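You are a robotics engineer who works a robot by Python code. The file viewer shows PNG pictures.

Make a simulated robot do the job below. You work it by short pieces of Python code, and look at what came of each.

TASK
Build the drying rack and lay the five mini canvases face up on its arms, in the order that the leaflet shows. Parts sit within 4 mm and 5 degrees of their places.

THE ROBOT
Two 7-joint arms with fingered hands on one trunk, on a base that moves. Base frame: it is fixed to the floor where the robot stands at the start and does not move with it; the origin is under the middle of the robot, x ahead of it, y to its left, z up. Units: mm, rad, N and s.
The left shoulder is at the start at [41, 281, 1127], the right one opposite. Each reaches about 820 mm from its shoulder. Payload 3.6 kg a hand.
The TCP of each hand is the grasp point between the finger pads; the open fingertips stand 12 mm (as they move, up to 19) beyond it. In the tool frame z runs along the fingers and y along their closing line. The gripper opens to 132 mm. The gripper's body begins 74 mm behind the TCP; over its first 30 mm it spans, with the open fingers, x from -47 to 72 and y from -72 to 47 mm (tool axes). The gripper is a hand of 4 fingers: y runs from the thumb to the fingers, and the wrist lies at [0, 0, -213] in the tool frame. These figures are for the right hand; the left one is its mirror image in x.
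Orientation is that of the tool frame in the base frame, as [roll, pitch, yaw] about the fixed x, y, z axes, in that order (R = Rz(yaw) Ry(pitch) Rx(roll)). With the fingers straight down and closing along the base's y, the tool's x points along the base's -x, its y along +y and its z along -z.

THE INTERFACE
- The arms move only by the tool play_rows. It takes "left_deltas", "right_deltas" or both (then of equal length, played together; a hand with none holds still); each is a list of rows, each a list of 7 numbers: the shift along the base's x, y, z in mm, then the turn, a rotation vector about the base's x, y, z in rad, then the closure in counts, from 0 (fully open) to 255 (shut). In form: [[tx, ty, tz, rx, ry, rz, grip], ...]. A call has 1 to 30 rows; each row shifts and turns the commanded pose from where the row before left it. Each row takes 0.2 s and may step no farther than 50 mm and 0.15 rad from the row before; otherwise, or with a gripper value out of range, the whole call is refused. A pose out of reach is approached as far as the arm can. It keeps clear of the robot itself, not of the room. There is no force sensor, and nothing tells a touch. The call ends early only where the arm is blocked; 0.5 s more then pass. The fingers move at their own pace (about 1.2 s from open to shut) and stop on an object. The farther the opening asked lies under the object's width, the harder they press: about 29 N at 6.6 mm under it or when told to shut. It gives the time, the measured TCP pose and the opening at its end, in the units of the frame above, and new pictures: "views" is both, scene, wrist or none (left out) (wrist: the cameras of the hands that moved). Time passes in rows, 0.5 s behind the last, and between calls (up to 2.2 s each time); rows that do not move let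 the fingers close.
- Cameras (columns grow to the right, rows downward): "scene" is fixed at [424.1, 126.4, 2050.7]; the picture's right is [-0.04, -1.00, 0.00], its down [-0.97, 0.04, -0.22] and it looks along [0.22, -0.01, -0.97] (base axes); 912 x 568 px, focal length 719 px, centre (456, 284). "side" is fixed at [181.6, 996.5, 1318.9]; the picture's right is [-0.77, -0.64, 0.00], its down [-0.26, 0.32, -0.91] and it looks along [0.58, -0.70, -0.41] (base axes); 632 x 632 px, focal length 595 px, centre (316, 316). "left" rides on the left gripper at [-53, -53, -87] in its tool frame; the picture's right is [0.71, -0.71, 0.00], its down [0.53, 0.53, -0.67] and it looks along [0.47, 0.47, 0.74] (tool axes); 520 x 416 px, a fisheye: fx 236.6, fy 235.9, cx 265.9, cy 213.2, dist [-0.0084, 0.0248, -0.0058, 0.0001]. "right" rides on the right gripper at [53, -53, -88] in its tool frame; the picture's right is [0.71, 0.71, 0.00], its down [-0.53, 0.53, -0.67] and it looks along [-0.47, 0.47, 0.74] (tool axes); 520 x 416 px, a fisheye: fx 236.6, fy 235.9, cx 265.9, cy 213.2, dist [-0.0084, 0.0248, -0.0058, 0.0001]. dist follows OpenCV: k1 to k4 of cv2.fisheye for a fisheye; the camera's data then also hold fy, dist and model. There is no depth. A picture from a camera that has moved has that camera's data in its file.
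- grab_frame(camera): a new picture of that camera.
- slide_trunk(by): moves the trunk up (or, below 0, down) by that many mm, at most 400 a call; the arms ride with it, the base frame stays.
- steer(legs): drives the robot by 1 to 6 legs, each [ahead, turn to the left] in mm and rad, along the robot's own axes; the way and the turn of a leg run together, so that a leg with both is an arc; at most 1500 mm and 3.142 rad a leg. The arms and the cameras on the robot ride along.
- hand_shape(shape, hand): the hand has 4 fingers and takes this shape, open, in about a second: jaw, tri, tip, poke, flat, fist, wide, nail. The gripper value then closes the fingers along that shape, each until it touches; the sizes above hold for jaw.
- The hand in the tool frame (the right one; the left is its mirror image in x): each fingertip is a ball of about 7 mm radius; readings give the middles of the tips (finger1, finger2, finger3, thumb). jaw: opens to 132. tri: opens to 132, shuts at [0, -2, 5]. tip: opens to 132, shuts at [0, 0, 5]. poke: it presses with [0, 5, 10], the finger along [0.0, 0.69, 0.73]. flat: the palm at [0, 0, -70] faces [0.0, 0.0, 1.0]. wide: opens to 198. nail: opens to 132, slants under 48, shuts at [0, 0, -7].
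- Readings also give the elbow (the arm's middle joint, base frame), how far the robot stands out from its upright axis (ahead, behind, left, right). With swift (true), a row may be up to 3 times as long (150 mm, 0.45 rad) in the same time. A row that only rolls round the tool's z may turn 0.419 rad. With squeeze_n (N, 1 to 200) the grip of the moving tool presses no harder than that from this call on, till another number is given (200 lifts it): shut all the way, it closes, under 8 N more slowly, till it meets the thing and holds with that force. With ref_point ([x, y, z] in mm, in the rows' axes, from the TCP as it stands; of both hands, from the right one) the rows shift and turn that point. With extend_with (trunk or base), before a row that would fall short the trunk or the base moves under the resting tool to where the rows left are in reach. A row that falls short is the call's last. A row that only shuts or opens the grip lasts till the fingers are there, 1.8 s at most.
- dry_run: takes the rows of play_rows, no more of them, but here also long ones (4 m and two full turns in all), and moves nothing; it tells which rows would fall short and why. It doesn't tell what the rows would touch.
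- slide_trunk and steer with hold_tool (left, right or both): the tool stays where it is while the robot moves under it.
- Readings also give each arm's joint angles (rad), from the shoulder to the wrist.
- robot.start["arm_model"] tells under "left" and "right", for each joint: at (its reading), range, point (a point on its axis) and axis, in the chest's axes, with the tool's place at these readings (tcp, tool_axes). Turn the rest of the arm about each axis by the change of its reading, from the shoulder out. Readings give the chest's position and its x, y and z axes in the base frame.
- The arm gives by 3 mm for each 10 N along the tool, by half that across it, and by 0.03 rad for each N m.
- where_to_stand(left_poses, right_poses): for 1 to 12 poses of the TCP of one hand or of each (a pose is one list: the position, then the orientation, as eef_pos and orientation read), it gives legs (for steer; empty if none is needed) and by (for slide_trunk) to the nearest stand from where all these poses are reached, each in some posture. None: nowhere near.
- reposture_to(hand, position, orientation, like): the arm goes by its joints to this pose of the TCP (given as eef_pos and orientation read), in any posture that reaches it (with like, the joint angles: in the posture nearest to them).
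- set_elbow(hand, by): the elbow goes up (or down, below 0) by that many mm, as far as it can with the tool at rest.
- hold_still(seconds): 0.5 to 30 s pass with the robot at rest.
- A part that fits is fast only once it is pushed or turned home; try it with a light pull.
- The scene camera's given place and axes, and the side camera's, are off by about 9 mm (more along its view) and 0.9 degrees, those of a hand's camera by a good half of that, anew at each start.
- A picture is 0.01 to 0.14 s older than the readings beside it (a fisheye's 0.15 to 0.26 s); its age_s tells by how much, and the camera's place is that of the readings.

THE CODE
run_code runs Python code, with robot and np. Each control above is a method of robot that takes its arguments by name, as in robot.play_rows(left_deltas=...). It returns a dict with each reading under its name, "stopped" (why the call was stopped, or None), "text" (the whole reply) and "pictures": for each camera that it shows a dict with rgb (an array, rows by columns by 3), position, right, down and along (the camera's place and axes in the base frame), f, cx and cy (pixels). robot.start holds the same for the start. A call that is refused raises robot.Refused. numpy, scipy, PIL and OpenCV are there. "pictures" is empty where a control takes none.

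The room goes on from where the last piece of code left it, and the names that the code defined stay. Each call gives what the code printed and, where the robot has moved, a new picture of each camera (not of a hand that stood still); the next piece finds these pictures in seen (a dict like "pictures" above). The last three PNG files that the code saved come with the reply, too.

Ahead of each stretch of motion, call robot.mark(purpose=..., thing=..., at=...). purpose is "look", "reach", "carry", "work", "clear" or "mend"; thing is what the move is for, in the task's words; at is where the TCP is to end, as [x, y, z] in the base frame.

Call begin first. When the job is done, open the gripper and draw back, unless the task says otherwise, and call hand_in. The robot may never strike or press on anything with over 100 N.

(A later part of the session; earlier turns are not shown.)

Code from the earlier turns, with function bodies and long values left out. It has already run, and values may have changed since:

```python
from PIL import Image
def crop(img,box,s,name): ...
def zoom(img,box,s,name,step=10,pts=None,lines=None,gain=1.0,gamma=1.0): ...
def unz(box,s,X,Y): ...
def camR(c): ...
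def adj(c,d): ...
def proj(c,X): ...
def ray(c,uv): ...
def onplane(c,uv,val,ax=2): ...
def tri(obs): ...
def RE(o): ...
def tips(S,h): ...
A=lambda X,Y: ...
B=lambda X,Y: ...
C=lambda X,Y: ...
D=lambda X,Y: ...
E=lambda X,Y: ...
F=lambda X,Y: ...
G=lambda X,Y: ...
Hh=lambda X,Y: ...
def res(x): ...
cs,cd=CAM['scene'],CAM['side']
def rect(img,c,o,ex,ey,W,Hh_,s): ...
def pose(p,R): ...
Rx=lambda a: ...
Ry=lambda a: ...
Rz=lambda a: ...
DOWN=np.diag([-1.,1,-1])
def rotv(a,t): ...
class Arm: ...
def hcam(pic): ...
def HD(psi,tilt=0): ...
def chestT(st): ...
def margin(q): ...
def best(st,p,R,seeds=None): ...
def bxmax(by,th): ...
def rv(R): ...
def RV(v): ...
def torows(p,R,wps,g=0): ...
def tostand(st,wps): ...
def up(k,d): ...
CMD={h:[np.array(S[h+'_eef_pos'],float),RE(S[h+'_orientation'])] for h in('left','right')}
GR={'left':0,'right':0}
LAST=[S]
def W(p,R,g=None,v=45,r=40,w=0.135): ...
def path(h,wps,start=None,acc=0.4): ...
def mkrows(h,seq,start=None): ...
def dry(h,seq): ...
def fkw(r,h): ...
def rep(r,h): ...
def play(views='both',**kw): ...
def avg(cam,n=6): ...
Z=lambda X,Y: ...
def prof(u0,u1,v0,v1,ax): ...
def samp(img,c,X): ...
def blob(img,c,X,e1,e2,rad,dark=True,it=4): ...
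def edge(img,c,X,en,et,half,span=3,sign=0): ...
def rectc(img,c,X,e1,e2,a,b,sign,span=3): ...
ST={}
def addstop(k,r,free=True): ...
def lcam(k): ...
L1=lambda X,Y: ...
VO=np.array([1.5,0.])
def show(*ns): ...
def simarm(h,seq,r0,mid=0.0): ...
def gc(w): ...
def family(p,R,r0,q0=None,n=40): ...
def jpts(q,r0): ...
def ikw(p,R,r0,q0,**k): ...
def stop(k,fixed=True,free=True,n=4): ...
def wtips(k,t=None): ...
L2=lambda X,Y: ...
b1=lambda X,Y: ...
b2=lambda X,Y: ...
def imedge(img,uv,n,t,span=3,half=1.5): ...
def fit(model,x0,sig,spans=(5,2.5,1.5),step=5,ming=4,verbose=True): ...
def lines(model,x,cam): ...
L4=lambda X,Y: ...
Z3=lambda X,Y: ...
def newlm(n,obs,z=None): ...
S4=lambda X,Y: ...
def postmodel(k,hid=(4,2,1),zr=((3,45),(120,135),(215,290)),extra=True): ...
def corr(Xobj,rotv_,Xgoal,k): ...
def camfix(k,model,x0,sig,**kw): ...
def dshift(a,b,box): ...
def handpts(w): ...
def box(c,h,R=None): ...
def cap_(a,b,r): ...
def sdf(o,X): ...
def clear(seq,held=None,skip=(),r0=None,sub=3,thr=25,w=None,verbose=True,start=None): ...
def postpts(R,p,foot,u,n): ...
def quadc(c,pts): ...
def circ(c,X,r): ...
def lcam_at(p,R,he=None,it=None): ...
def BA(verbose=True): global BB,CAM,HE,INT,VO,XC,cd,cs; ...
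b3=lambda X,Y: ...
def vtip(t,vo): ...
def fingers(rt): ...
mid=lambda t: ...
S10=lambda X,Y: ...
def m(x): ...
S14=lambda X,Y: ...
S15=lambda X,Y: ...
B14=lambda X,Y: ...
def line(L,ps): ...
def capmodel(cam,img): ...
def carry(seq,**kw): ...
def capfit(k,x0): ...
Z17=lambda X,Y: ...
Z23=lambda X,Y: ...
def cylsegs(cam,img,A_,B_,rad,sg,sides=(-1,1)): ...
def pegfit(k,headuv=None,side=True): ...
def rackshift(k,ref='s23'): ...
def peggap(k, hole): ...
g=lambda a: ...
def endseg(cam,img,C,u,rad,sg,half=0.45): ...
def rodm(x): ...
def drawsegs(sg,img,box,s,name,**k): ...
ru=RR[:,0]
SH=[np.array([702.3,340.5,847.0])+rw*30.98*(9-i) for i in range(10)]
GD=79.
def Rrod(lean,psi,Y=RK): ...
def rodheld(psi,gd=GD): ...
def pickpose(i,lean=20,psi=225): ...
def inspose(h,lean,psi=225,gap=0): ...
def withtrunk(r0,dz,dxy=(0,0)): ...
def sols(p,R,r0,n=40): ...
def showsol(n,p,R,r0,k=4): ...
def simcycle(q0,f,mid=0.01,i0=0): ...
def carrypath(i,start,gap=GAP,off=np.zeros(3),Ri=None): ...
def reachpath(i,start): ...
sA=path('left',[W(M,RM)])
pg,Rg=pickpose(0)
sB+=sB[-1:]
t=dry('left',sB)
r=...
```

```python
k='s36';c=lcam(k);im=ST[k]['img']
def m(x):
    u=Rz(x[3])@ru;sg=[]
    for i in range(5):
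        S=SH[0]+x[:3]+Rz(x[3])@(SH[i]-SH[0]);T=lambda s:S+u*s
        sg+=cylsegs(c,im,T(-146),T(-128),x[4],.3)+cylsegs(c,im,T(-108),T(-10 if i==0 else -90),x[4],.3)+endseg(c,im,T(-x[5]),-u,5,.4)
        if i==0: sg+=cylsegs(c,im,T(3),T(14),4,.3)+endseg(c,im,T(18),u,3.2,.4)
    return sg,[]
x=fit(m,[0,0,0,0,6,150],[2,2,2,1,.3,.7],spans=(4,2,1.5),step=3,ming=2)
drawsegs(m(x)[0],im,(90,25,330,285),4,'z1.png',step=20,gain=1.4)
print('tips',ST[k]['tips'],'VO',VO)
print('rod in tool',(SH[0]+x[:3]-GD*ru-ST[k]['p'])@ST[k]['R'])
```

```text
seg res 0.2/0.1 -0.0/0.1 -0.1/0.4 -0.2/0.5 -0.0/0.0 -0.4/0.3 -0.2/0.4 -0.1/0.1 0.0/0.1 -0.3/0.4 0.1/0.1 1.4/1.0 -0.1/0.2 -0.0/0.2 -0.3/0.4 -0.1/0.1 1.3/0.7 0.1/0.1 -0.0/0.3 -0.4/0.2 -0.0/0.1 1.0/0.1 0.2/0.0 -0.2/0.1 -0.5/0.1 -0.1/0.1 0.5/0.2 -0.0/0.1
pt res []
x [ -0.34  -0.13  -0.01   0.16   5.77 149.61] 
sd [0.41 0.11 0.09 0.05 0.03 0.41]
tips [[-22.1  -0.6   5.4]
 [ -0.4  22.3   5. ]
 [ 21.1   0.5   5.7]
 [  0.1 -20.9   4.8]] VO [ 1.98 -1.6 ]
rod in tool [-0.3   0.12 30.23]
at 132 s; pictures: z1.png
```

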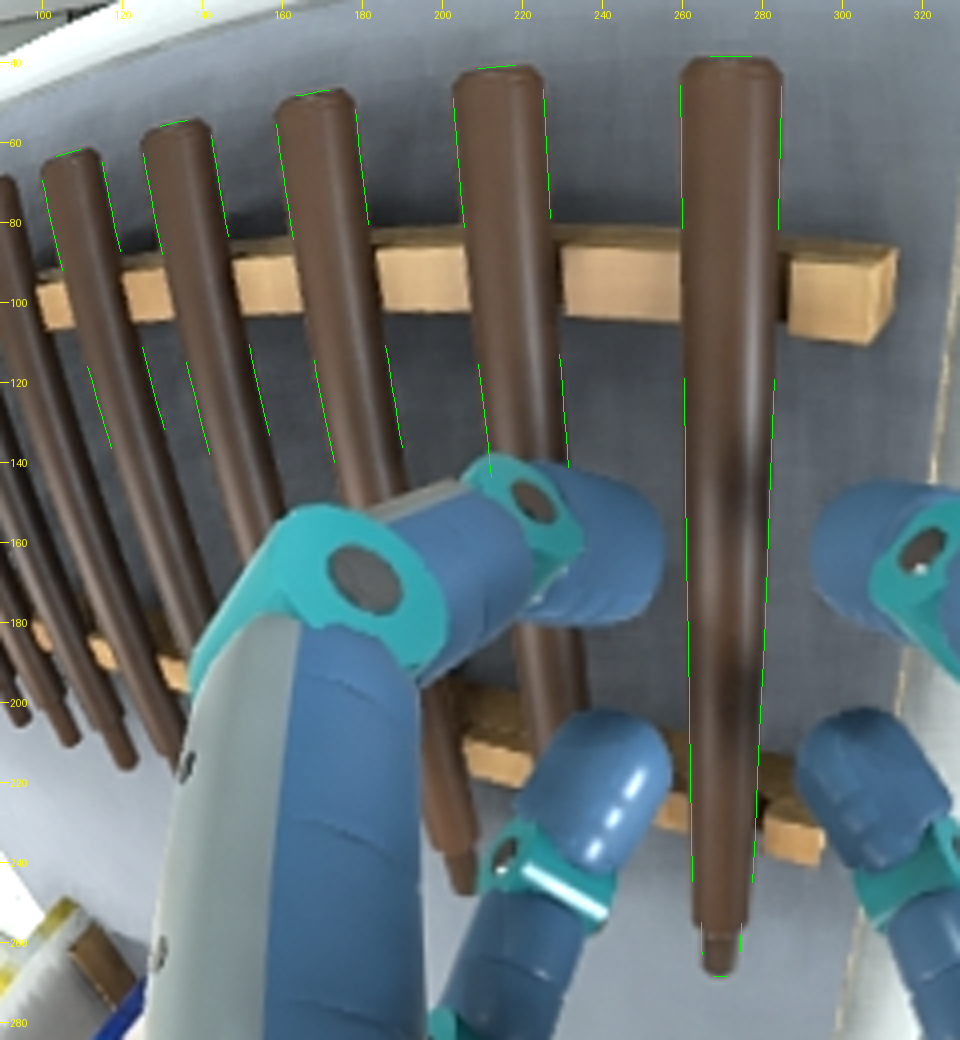

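```python
pg,Rg=pickpose(0)
robot.mark(purpose='reach',thing='arm (dark rod)',at=list(map(float,pg)))
seq=path('left',[W(pg,Rg,v=16)])+[(pg,Rg,GR['left']),(pg,Rg,255)]
r=play(left=seq);c,im=stop('s37',free=False)
print(ST['s37']['tips'])
zoom(im,(190,20,350,320),3.4,'z1.png',step=20,gain=1.4);
```

```text
log 40 rows 6
left t 134.0 stop None cmd [631.93 623.73 850.83] read-cmd [ 0.87 -0.83  1.37] rot mrad [-1.65  0.85  2.14] w 16.0
  cam in cmd tool [-52.2  -52.07 -87.41] fk-cmd [1.61 1.19 4.28]
  q [-0.77  0.72  0.25  1.7   1.27 -1.02 -0.6 ] elbow [395.7, 775.2, 1195.8] chest [189.5, 316.4, 1363.4]
[[-5.1 -0.7  0.9]
 [-0.8  5.3 -0.4]
 [ 5.2  1.2  0.6]
 [ 0.2 -4.5 -0.3]]
at 134 s; pictures: scene, left, side, z1.png
```

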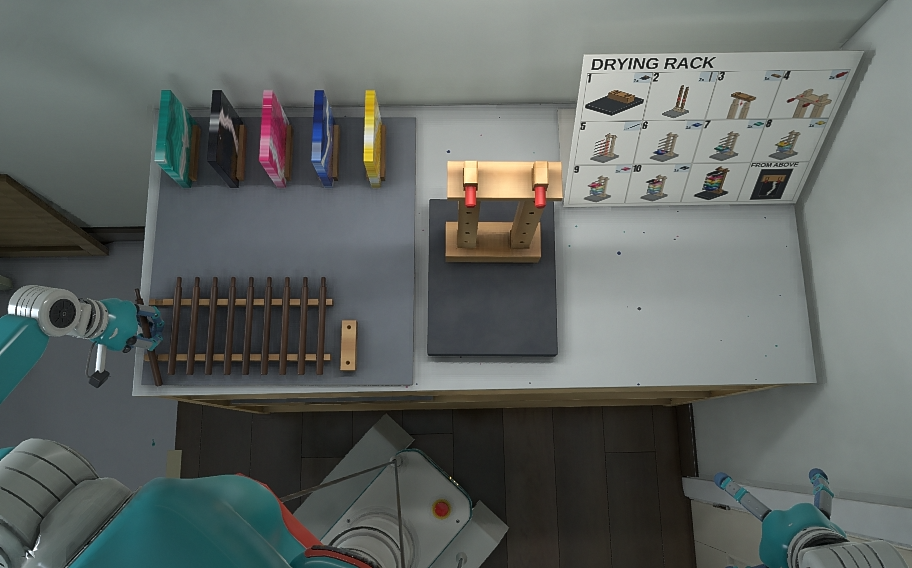

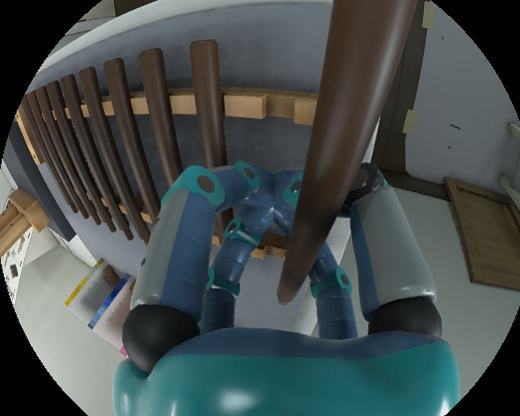

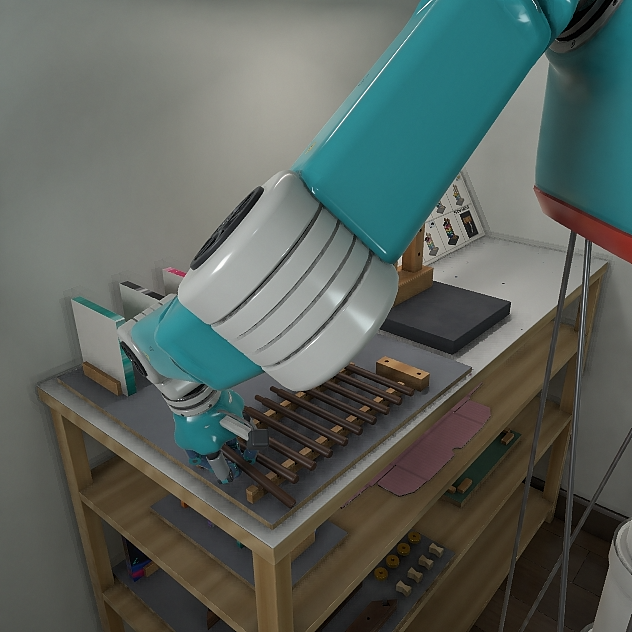

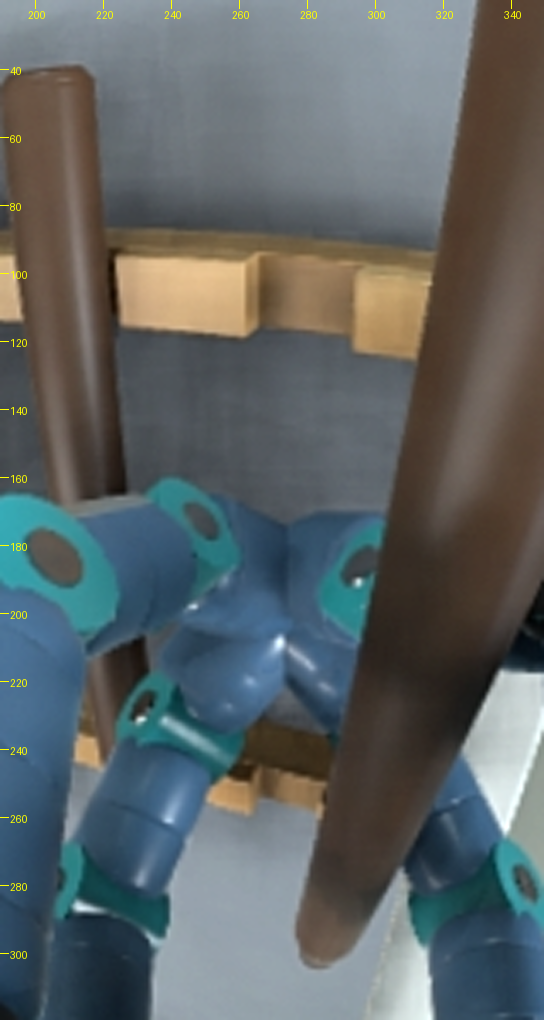

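```python
a=avg('left',3);b=avg('scene',3);d=avg('side',3)
Image.fromarray(a['rgb']).resize((1040,832),Image.BICUBIC).save('z1.png')
zoom(b['rgb'],(60,260,220,400),7,'z2.png',gain=1.3)
zoom(d['rgb'],(150,370,330,520),6,'z3.png',gain=1.4)
print(LAST[0]['text'])
```

```text
clock: 134.0
left_eef_pos: [632.8, 622.9, 852.2]
left_orientation: [2.889, 0.246, 0.724]
left_gripper_width: 16.0
left_shape: jaw
left_fingertips: [[-5.1, -0.7, 0.9], [-0.8, 5.3, -0.4], [5.2, 1.2, 0.6], [0.2, -4.5, -0.3]]
left_joint angles: [-0.766, 0.719, 0.253, 1.698, 1.272, -1.021, -0.599]
left_elbow: [395.7, 775.2, 1195.8]
right_eef_pos: [328.3, -235.2, 1203.5]
right_orientation: [-3.139, 0.175, 2.376]
right_gripper_width: 132.0
right_shape: jaw
right_fingertips: [[71.7, 0.4, 4.5], [0.1, 71.9, 5.0], [-72.3, -0.2, 4.0], [-0.2, -73.3, 6.1]]
right_joint angles: [1.112, 1.117, -0.838, 1.841, 1.41, -1.674, -0.67]
right_elbow: [19.3, -226.5, 1356.7]
left joints allow a turn about the tool's z of: [2.443, -5.411]
trunk travel left (down, up): [-638.0, 37.0]
robot x, y, heading: [186.1, 316.8, -0.761]
stands out: [564.0, 260.0, 642.0, 580.0]
chest position: [189.5, 316.4, 1363.4]
chest axes: [[0.7209, -0.693, -0.0007], [0.693, 0.7209, 0.0], [0.0006, -0.0005, 1.0]]
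at 134 s; pictures: z1.png, z2.png, z3.png
```

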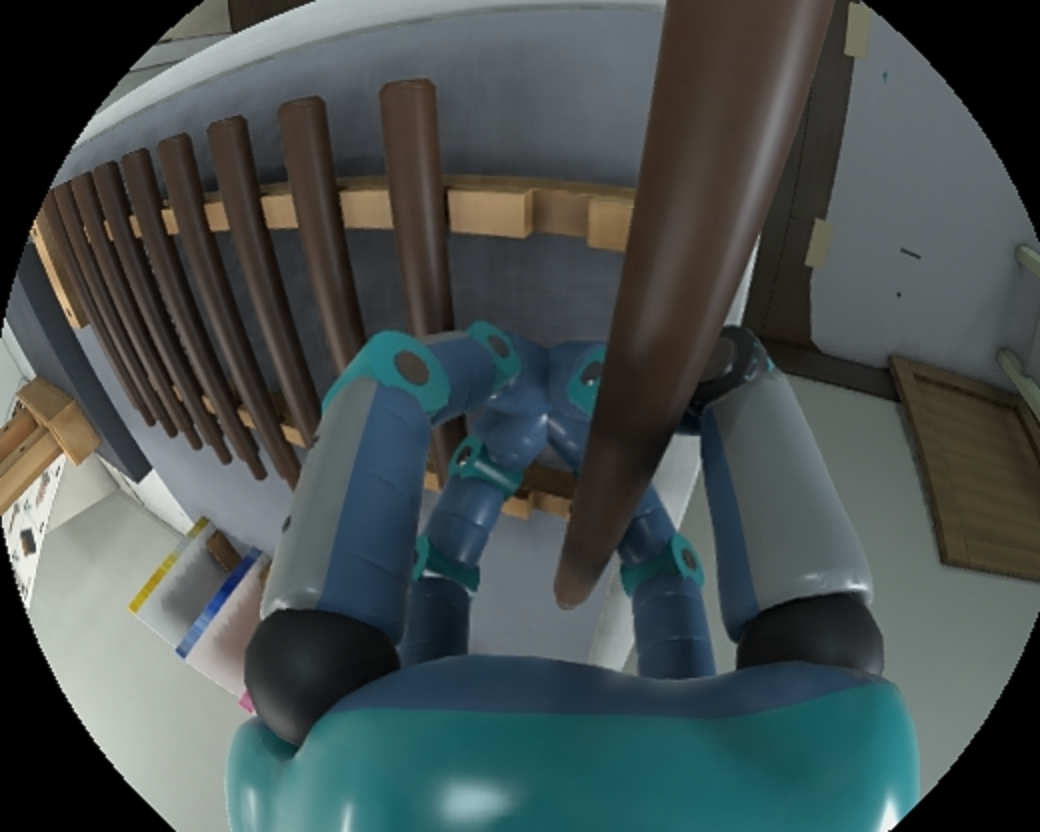

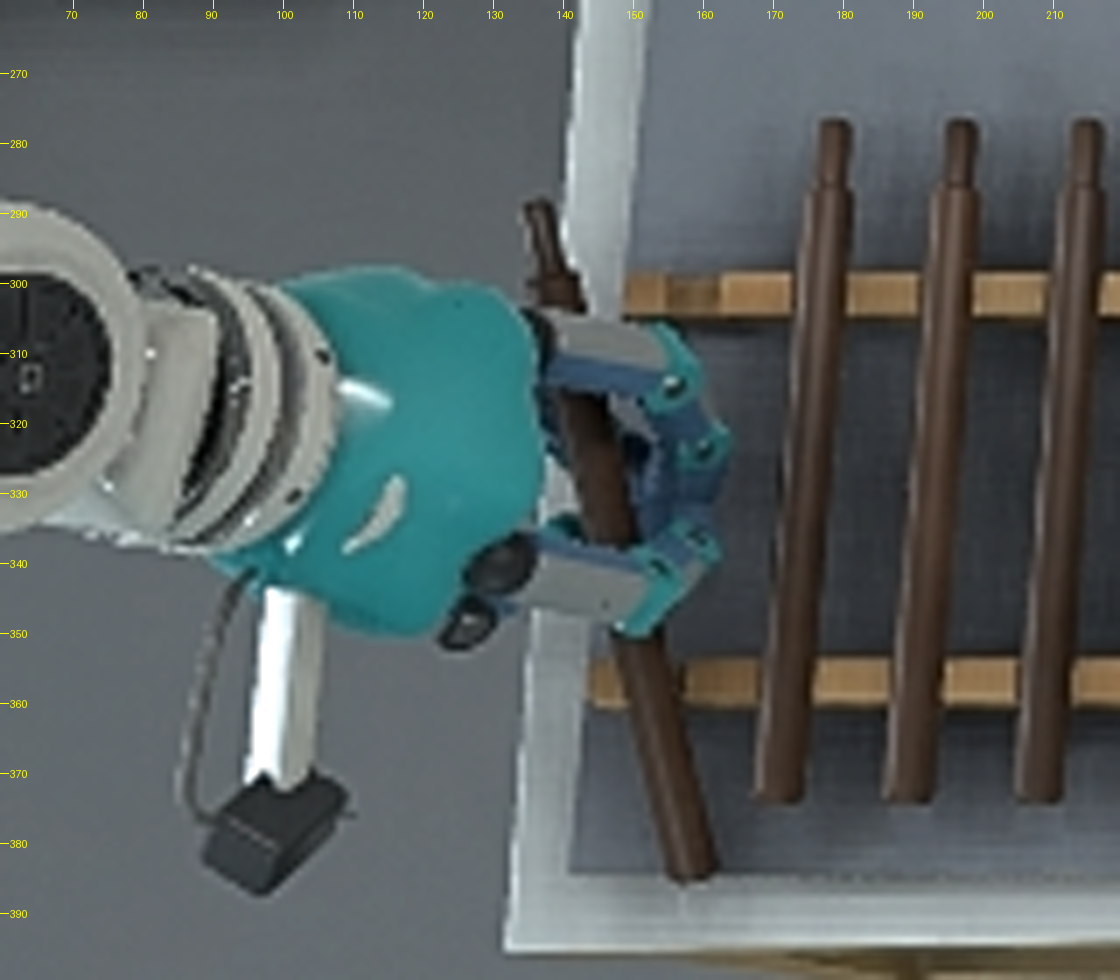

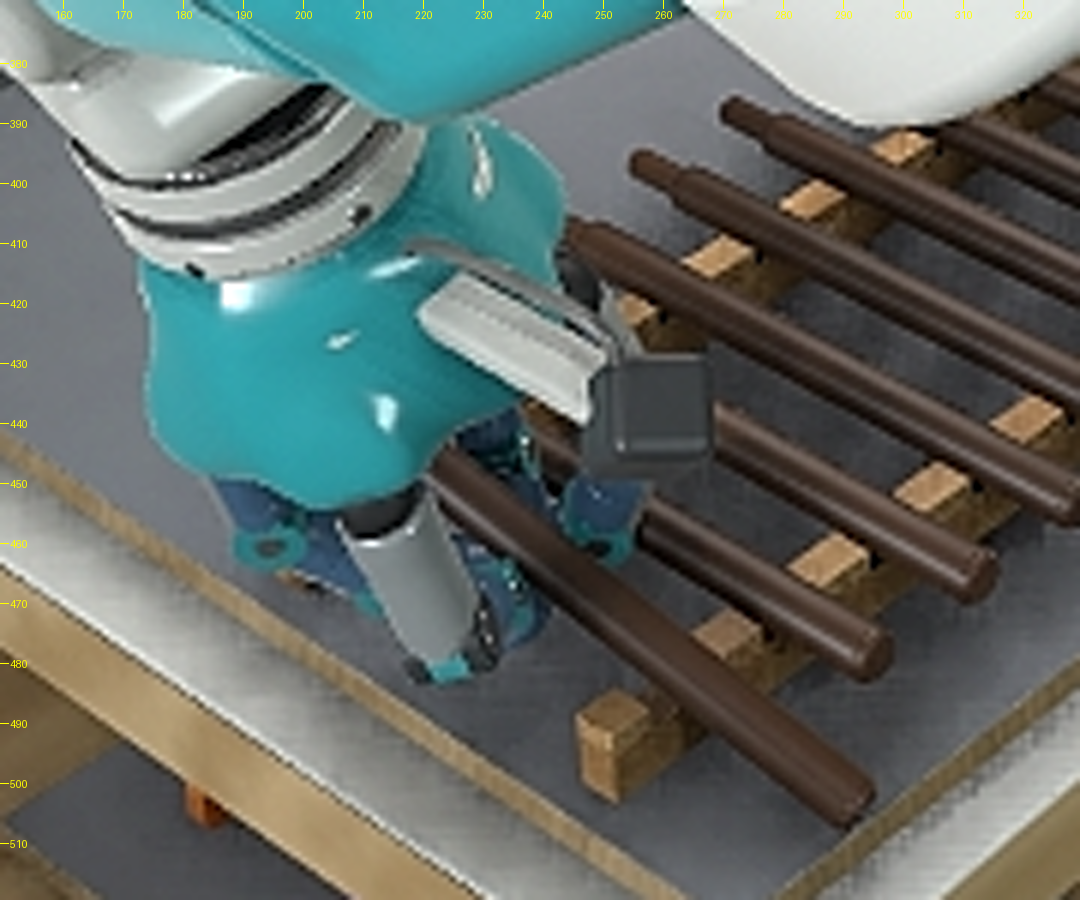

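```python
k='s37';c=lcam(k);im=a['rgb'];ST[k]['img']=im;ST[k]['sc']=b['rgb'];ST[k]['sd']=d['rgb']
rear=tri([(cs,(158.7,384.6)),(cd,(290.5,503.3))]);print('rear',rear,proj(cs,rear),proj(cd,rear))
tip=tri([(cs,(136.3,288.3)),(c,(284,301))]);print('tip',tip,proj(cs,tip),proj(c,tip),np.linalg.norm(tip-rear))
def mm(x):
    u=Rz(x[3])@Ry(x[4])@np.array([1.,0,0]);T=lambda s:x[:3]+u*s
    sg=cylsegs(c,im,T(-110),T(-20),5.8,.4)+cylsegs(cs,ST[k]['sc'],T(-146),T(-100),5.8,.4)+cylsegs(cs,ST[k]['sc'],T(2),T(14),4,.5)+cylsegs(cd,ST[k]['sd'],T(-146),T(-60),5.8,.5)
    sg+=endseg(cs,ST[k]['sc'],T(18),u,3.2,.4)+endseg(cs,ST[k]['sc'],T(-150),-u,5,.4)
    return sg,[]
u=(tip-rear)/np.linalg.norm(tip-rear)
x=fit(mm,[*(rear+150*u),np.degrees(np.arctan2(u[1],u[0])),-np.degrees(np.arcsin(u[2]))],[3,3,3,3,3],spans=(8,4,2),step=3,ming=2)
u=Rz(x[3])@Ry(x[4])@np.array([1.,0,0]);print('rear',x[:3]-150*u,'tip',x[:3]+18*u,'mid',x[:3]-71*u)
Rt=ST[k]['R']@(Rz(225)@DOWN).T
for s in(-150,-110,-95,-71,-50,-35,0,18): print(s,(x[:3]+s*u-ST[k]['p'])@Rt)
drawsegs(mm(x)[0],im,(150,0,450,330),3,'z1.png',step=20,gain=1.4);drawsegs(mm(x)[0],ST[k]['sc'],(60,260,220,400),7,'z2.png',gain=1.3);
```

```text
rear [546.35 617.17 835.26] [158.17 383.73] [291.91 503.79]
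tip [700.69 640.85 871.58] [140.71 290.  ] [291.68 309.59] 160.31227226412165
seg res 0.5/1.4 -0.8/1.3 0.1/0.1 0.0/0.5 -0.4/0.0 0.7/0.1 0.2/1.2 0.8/1.3 -0.2/0.0 -0.2/0.0
pt res []
x [686.36 643.36 870.85  11.12 -13.34] 
sd [0.45 0.3  0.81 0.18 0.44]
rear [543.15 615.21 836.23] tip [703.54 646.74 875.  ] mid [618.57 630.04 854.46]
-150 [-89.36  -4.25 -18.64]
-110 [-51.43   0.7   -6.97]
-95 [-37.2    2.56  -2.59]
-71 [-14.44   5.52   4.42]
-50 [ 5.48  8.12 10.54]
-35 [19.71  9.98 14.92]
0 [52.9  14.31 25.13]
18 [69.97 16.53 30.39]
at 134 s; pictures: z1.png, z2.png
```

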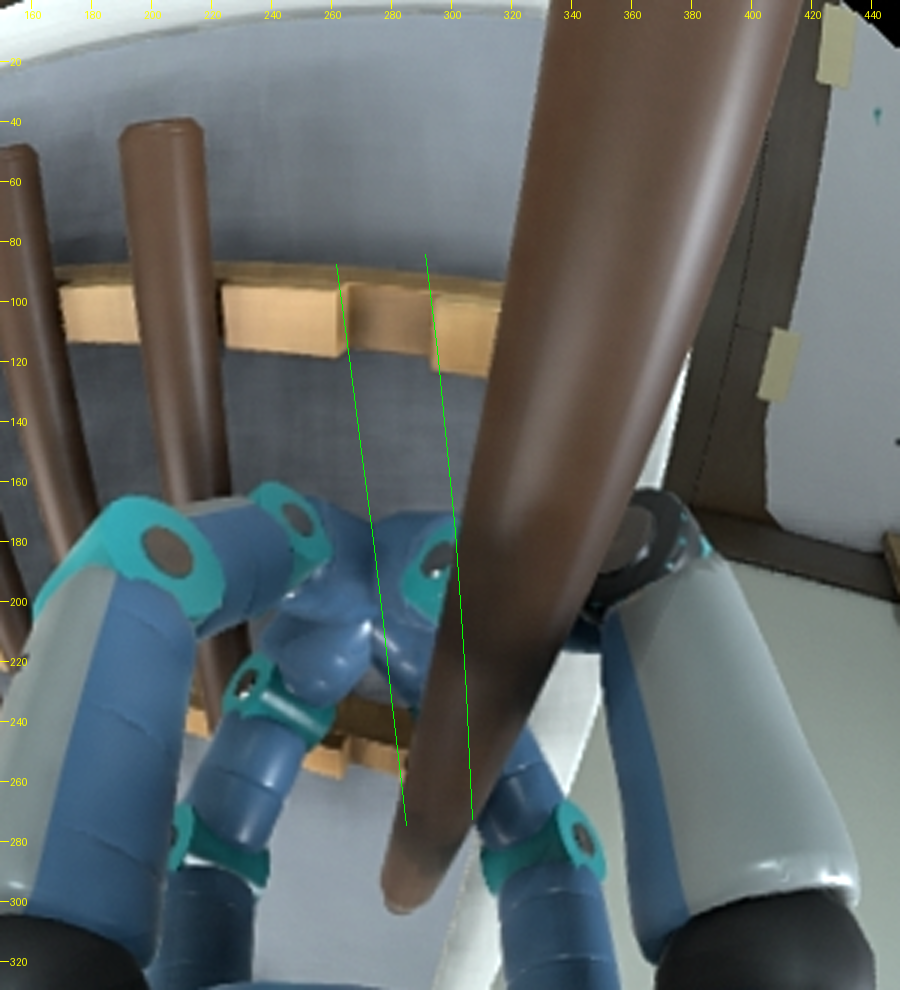

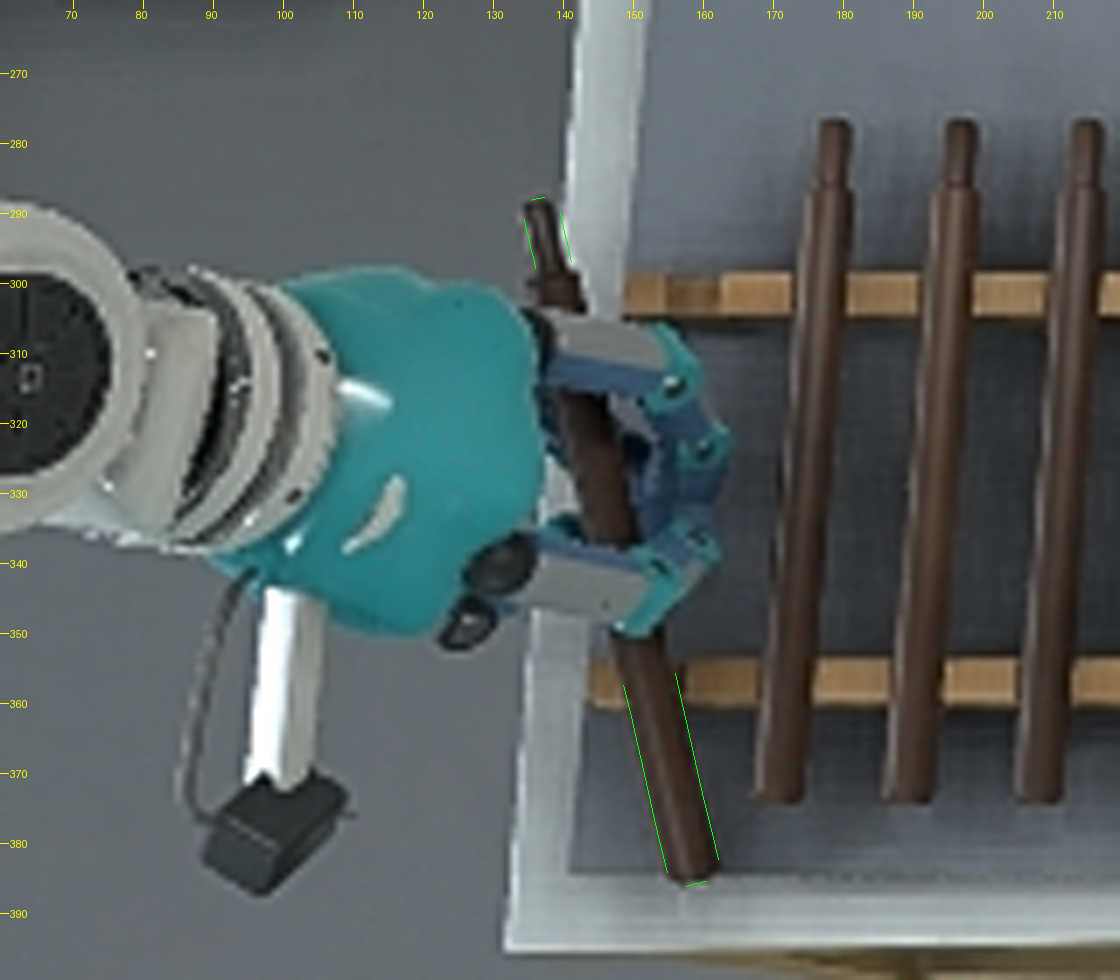

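```python
robot.mark(purpose='mend',thing='arm (dark rod)',at=list(map(float,CMD['left'][0])))
r=robot.hold_still(seconds=0.5);LAST[0]=r
c,im=stop('s38',free=False);k='s38'
print(r['clock'],ST[k]['tips'],r['left_gripper_width'])
x=fit(mm:=lambda x:(lambda u:(lambda T:(cylsegs(c,im,T(-130),T(-20),5.8,.4)+cylsegs(cs,ST[k]['sc'],T(-146),T(-100),5.8,.4)+cylsegs(cs,ST[k]['sc'],T(2),T(14),4,.5)+cylsegs(cd,ST[k]['sd'],T(-146),T(-60),5.8,.5)+endseg(cs,ST[k]['sc'],T(18),u,3.2,.4)+endseg(cs,ST[k]['sc'],T(-150),-u,5,.4),[]))(lambda s:x[:3]+u*s))(Rz(x[3])@Ry(x[4])@np.array([1.,0,0])),x,[3,3,3,3,3],spans=(8,4,2),step=3,ming=2)
drawsegs(mm(x)[0],im,(150,0,450,330),3,'z1.png',step=20,gain=1.4);drawsegs(mm(x)[0],ST[k]['sc'],(60,260,220,400),7,'z2.png',gain=1.3);drawsegs(mm(x)[0],ST[k]['sd'],(150,370,330,520),6,'z3.png',gain=1.4);
```

```text
134.6 [[-8.8  0.4  5.3]
 [ 0.   9.   5.1]
 [ 9.6  0.1  5.2]
 [ 0.1 -9.4  5.1]] 4.6
seg res -0.4/1.3 0.5/1.3 0.1/0.2 0.1/0.3 0.9/0.2 -0.7/0.0 -0.6/1.3 1.1/1.4 0.1/0.0 0.1/0.1
pt res []
x [685.43 639.62 860.43   8.99  -8.73] 
sd [0.43 0.36 1.06 0.2  0.54]
at 135 s; pictures: scene, left, side, z1.png, z2.png, z3.png
```

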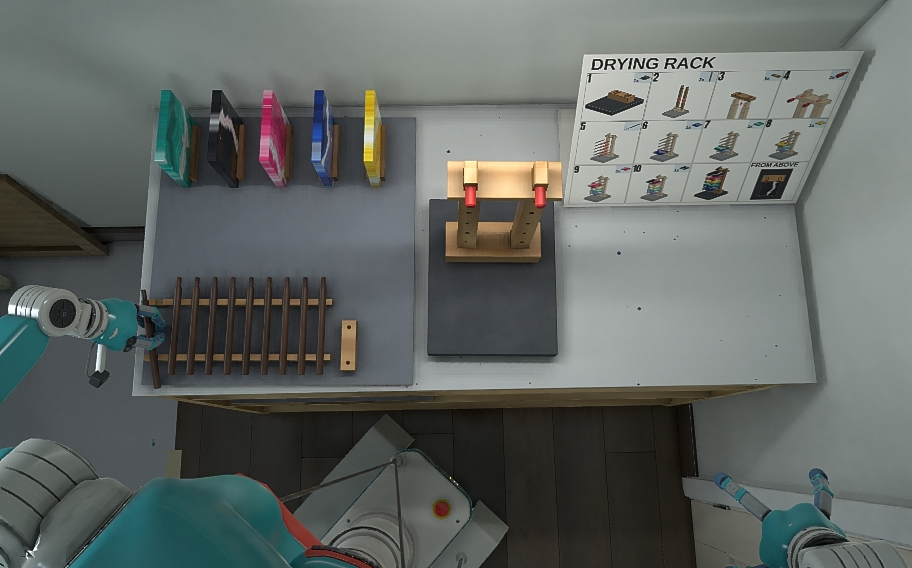

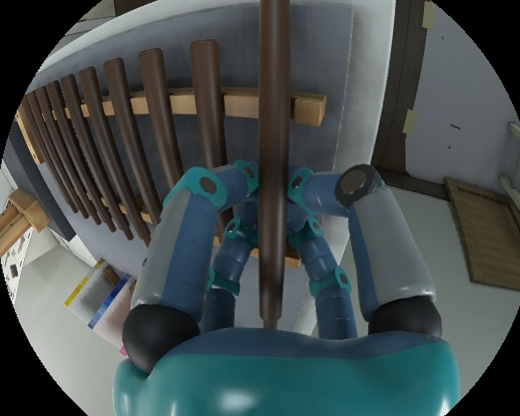

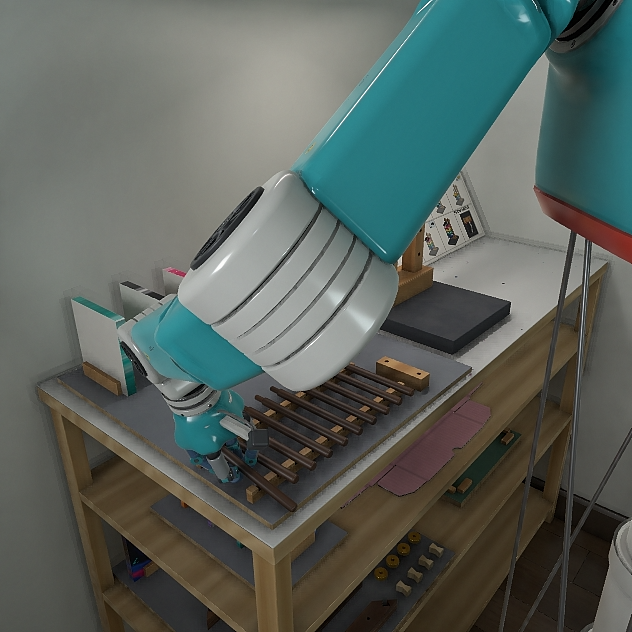

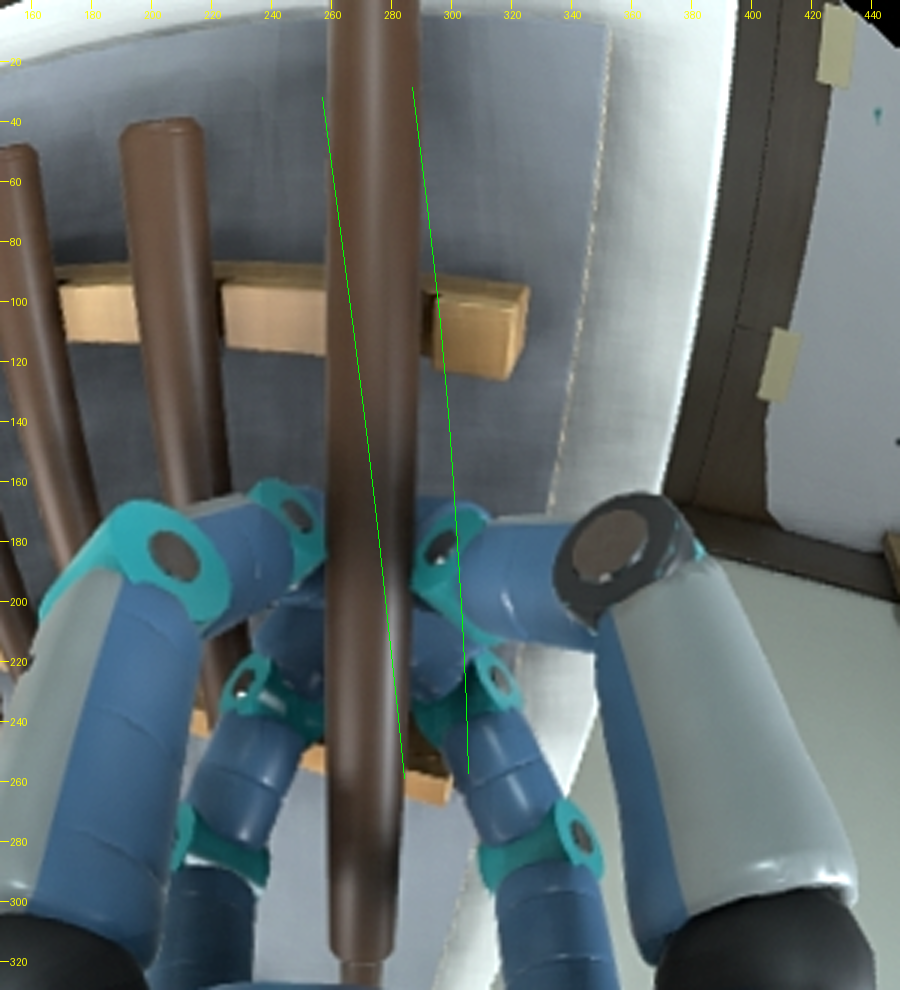

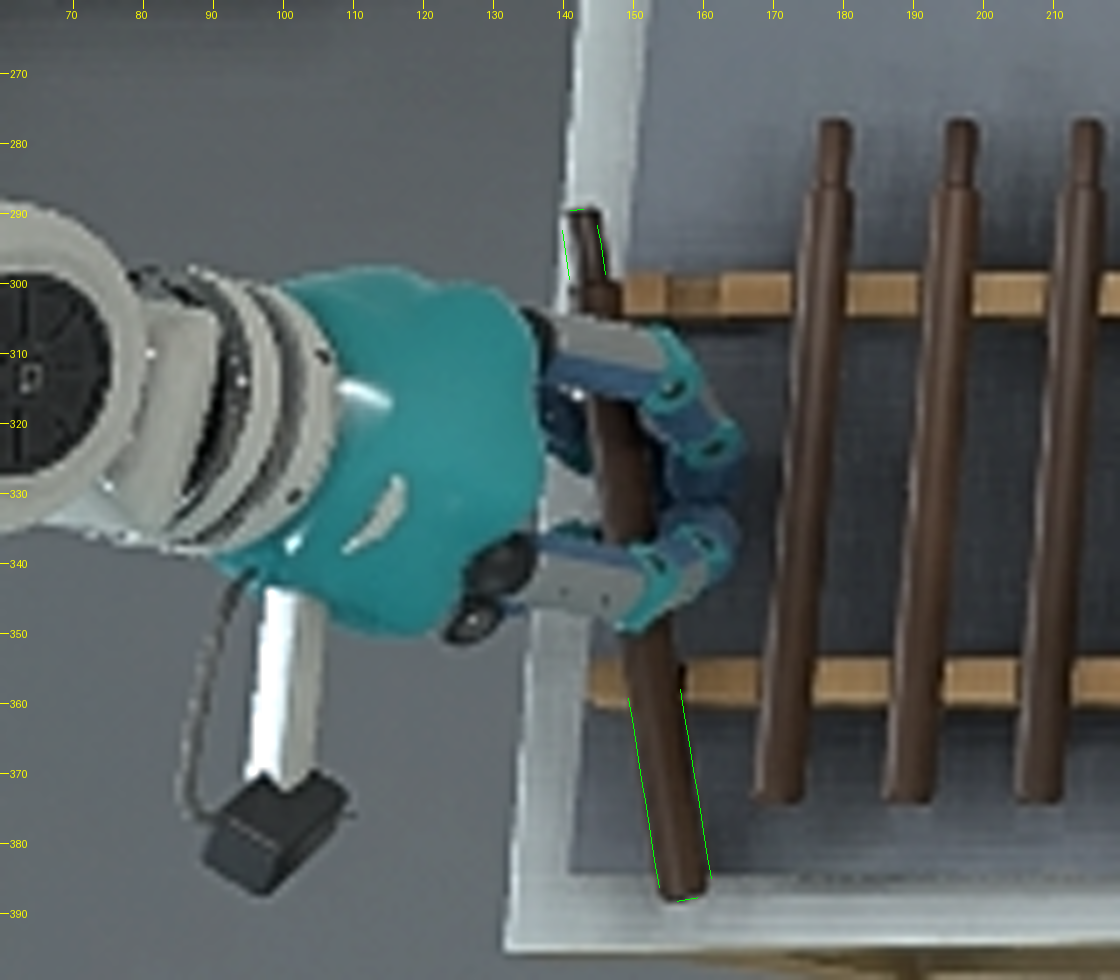

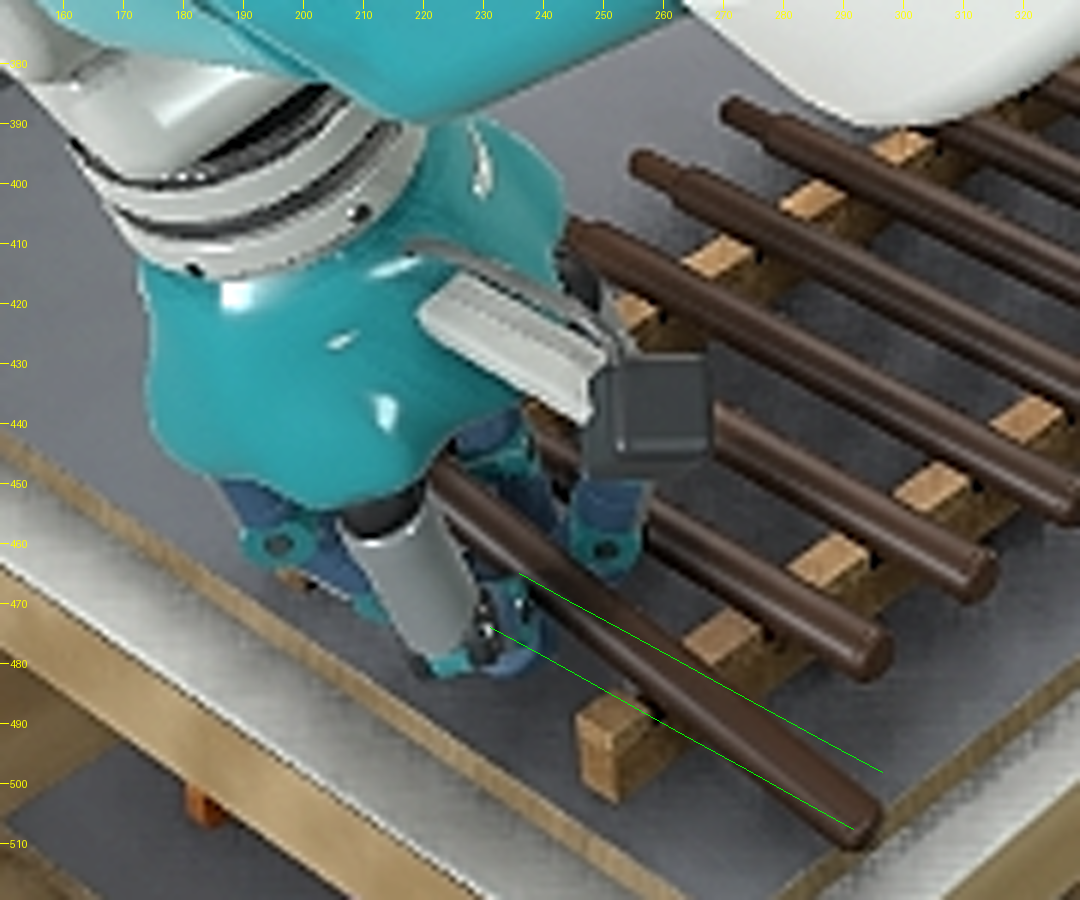

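```python
k='s38';Rt=ST[k]['R']@(Rz(225)@DOWN).T
rear=tri([(cs,(157.3,387.3)),(cd,(292.3,506.8))]);print(rear)
u=Rt@Ry(-17)@np.array([1.,0,0])
x=fit(mm,[*(rear+150*u),np.degrees(np.arctan2(u[1],u[0])),-np.degrees(np.arcsin(u[2]))],[3,3,3,3,3],spans=(6,4,2,1.5),step=3,ming=2)
u=Rz(x[3])@Ry(x[4])@np.array([1.,0,0]);print('rear',x[:3]-150*u,'tip',x[:3]+18*u,'mid',x[:3]-71*u)
for s in(-150,-110,-95,-71,-50,-35,0,18): print(s,(x[:3]+s*u-ST[k]['p'])@Rt,x[:3]+s*u)
drawsegs(mm(x)[0],im,(150,0,450,330),3,'z1.png',step=20,gain=1.4);drawsegs(mm(x)[0],ST[k]['sc'],(60,260,220,400),7,'z2.png',gain=1.3);drawsegs(mm(x)[0],ST[k]['sd'],(150,370,330,520),6,'z3.png',gain=1.4);
XROD=x.copy()
```

```text
[541.82 619.48 834.44]
seg res 0.3/0.9 -0.1/0.5 0.0/0.2 0.0/0.2 1.1/0.3 -0.4/0.1 -1.2/0.9 0.6/0.6 -0.2/0.0 -0.1/0.0
pt res []
x [681.01 630.01 882.16   4.49 -19.31] 
sd [0.45 0.3  0.83 0.17 0.43]
rear [539.88 618.93 832.57] tip [697.94 631.34 888.11] mid [614.21 624.77 858.69]
-150 [-92.76   0.68 -20.74] [539.88 618.93 832.57]
-110 [-55.24  -0.11  -6.91] [577.51 621.88 845.79]
-95 [-41.16  -0.4   -1.72] [591.62 622.99 850.75]
-71 [-18.65  -0.87   6.57] [614.21 624.77 858.69]
-50 [ 1.05 -1.28 13.83] [633.96 626.32 865.63]
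-35 [15.13 -1.58 19.02] [648.08 627.43 870.59]
0 [47.96 -2.26 31.12] [681.01 630.01 882.16]
18 [64.85 -2.61 37.34] [697.94 631.34 888.11]
at 135 s; pictures: z1.png, z2.png, z3.png
```

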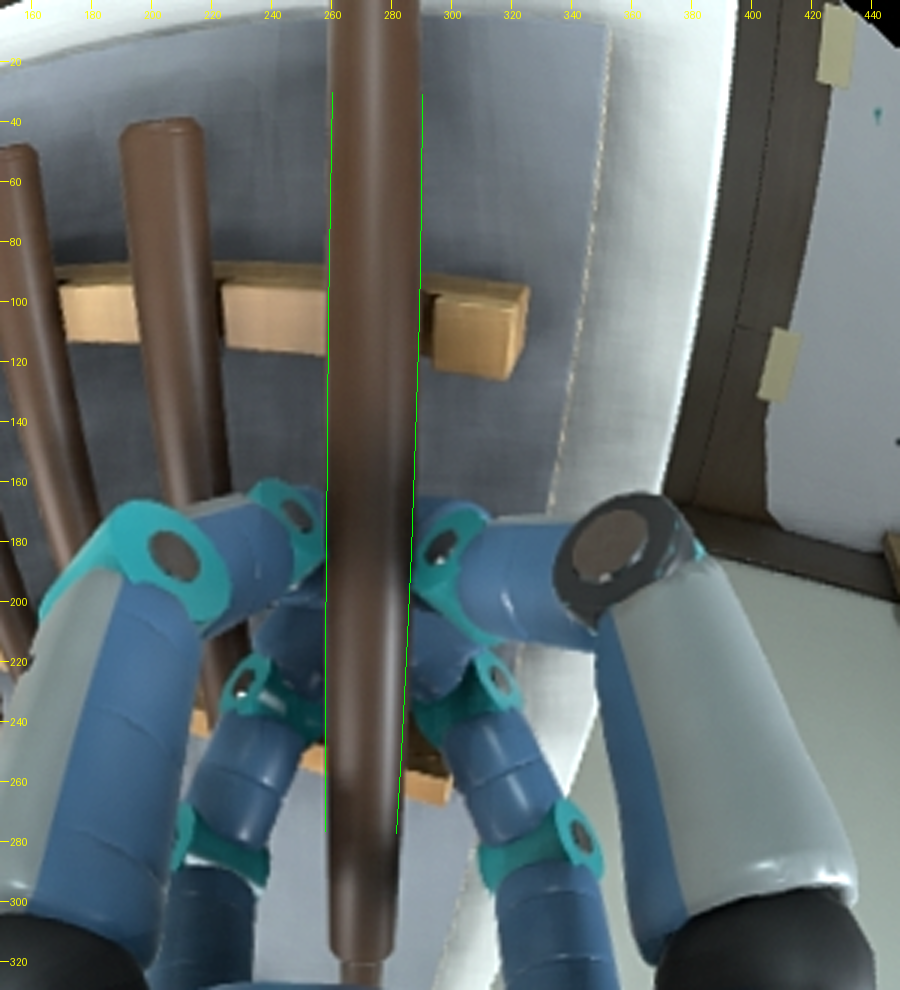

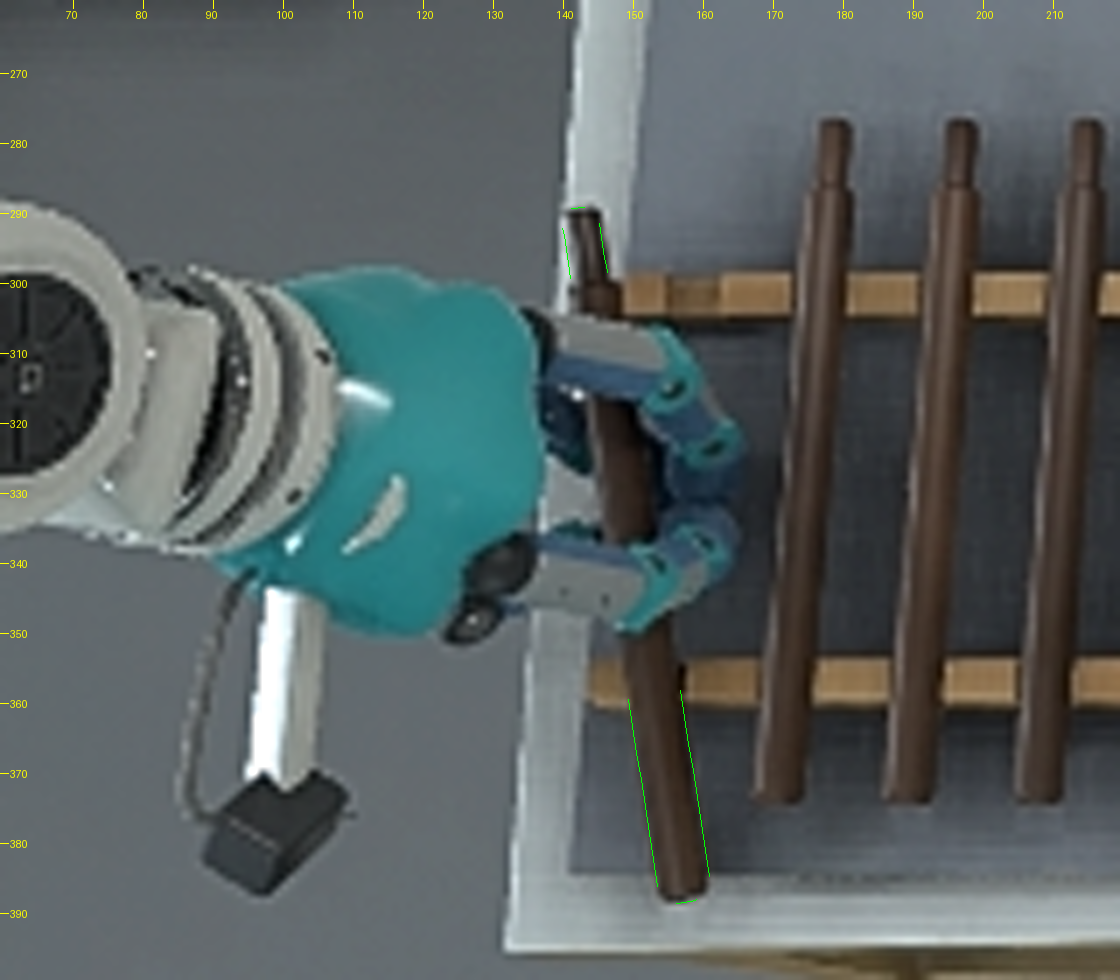

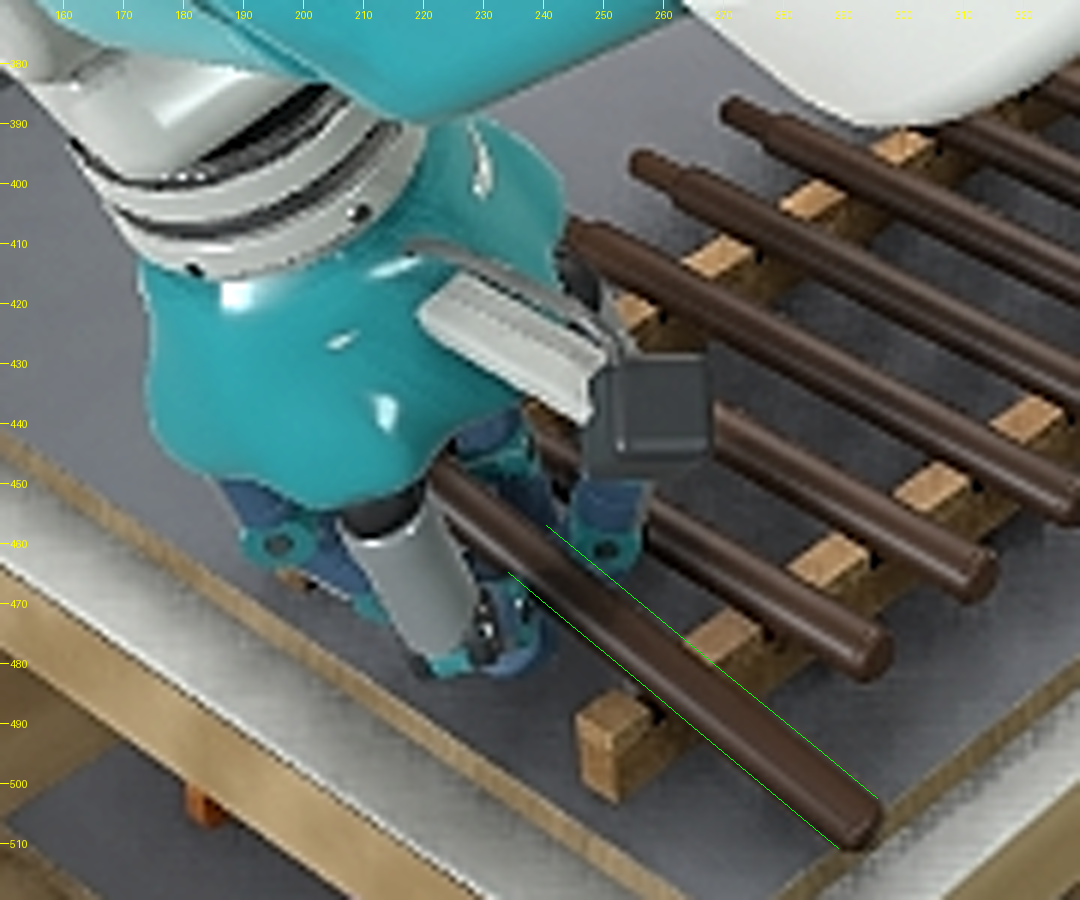

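```python
pg,Rg=CMD['left'][0].copy(),CMD['left'][1].copy()
robot.mark(purpose='mend',thing='arm (dark rod)',at=list(map(float,pg)))
seq=[(pg,Rg,gc(w)) for w in (9,13,17,21,25,29)]
r=play(left=seq);c,im=stop('s39',free=True);k='s39'
print(ST[k]['tips'])
zoom(ST[k]['sc'],(60,260,220,400),7,'z2.png',gain=1.3);zoom(ST[k]['sd'],(150,370,330,520),6,'z3.png',gain=1.4);
```

```text
log 41 rows 6
left t 136.9 stop None cmd [631.93 623.73 850.83] read-cmd [ 0.87 -0.83  1.47] rot mrad [-1.65  0.85  4.14] w 28.7
  cam in cmd tool [-52.2  -52.07 -87.41] fk-cmd [1.19 1.18 4.25]
  q [-0.77  0.72  0.25  1.7   1.27 -1.02 -0.6 ] elbow [395.7, 775.2, 1195.8] chest [189.5, 316.3, 1363.4]
[[-21.3  -0.7   4.8]
 [ -0.6  20.4   5.2]
 [ 20.7  -1.3   4.2]
 [  0.5 -21.1   4.8]]
at 137 s; pictures: scene, left, side, z2.png, z3.png
```

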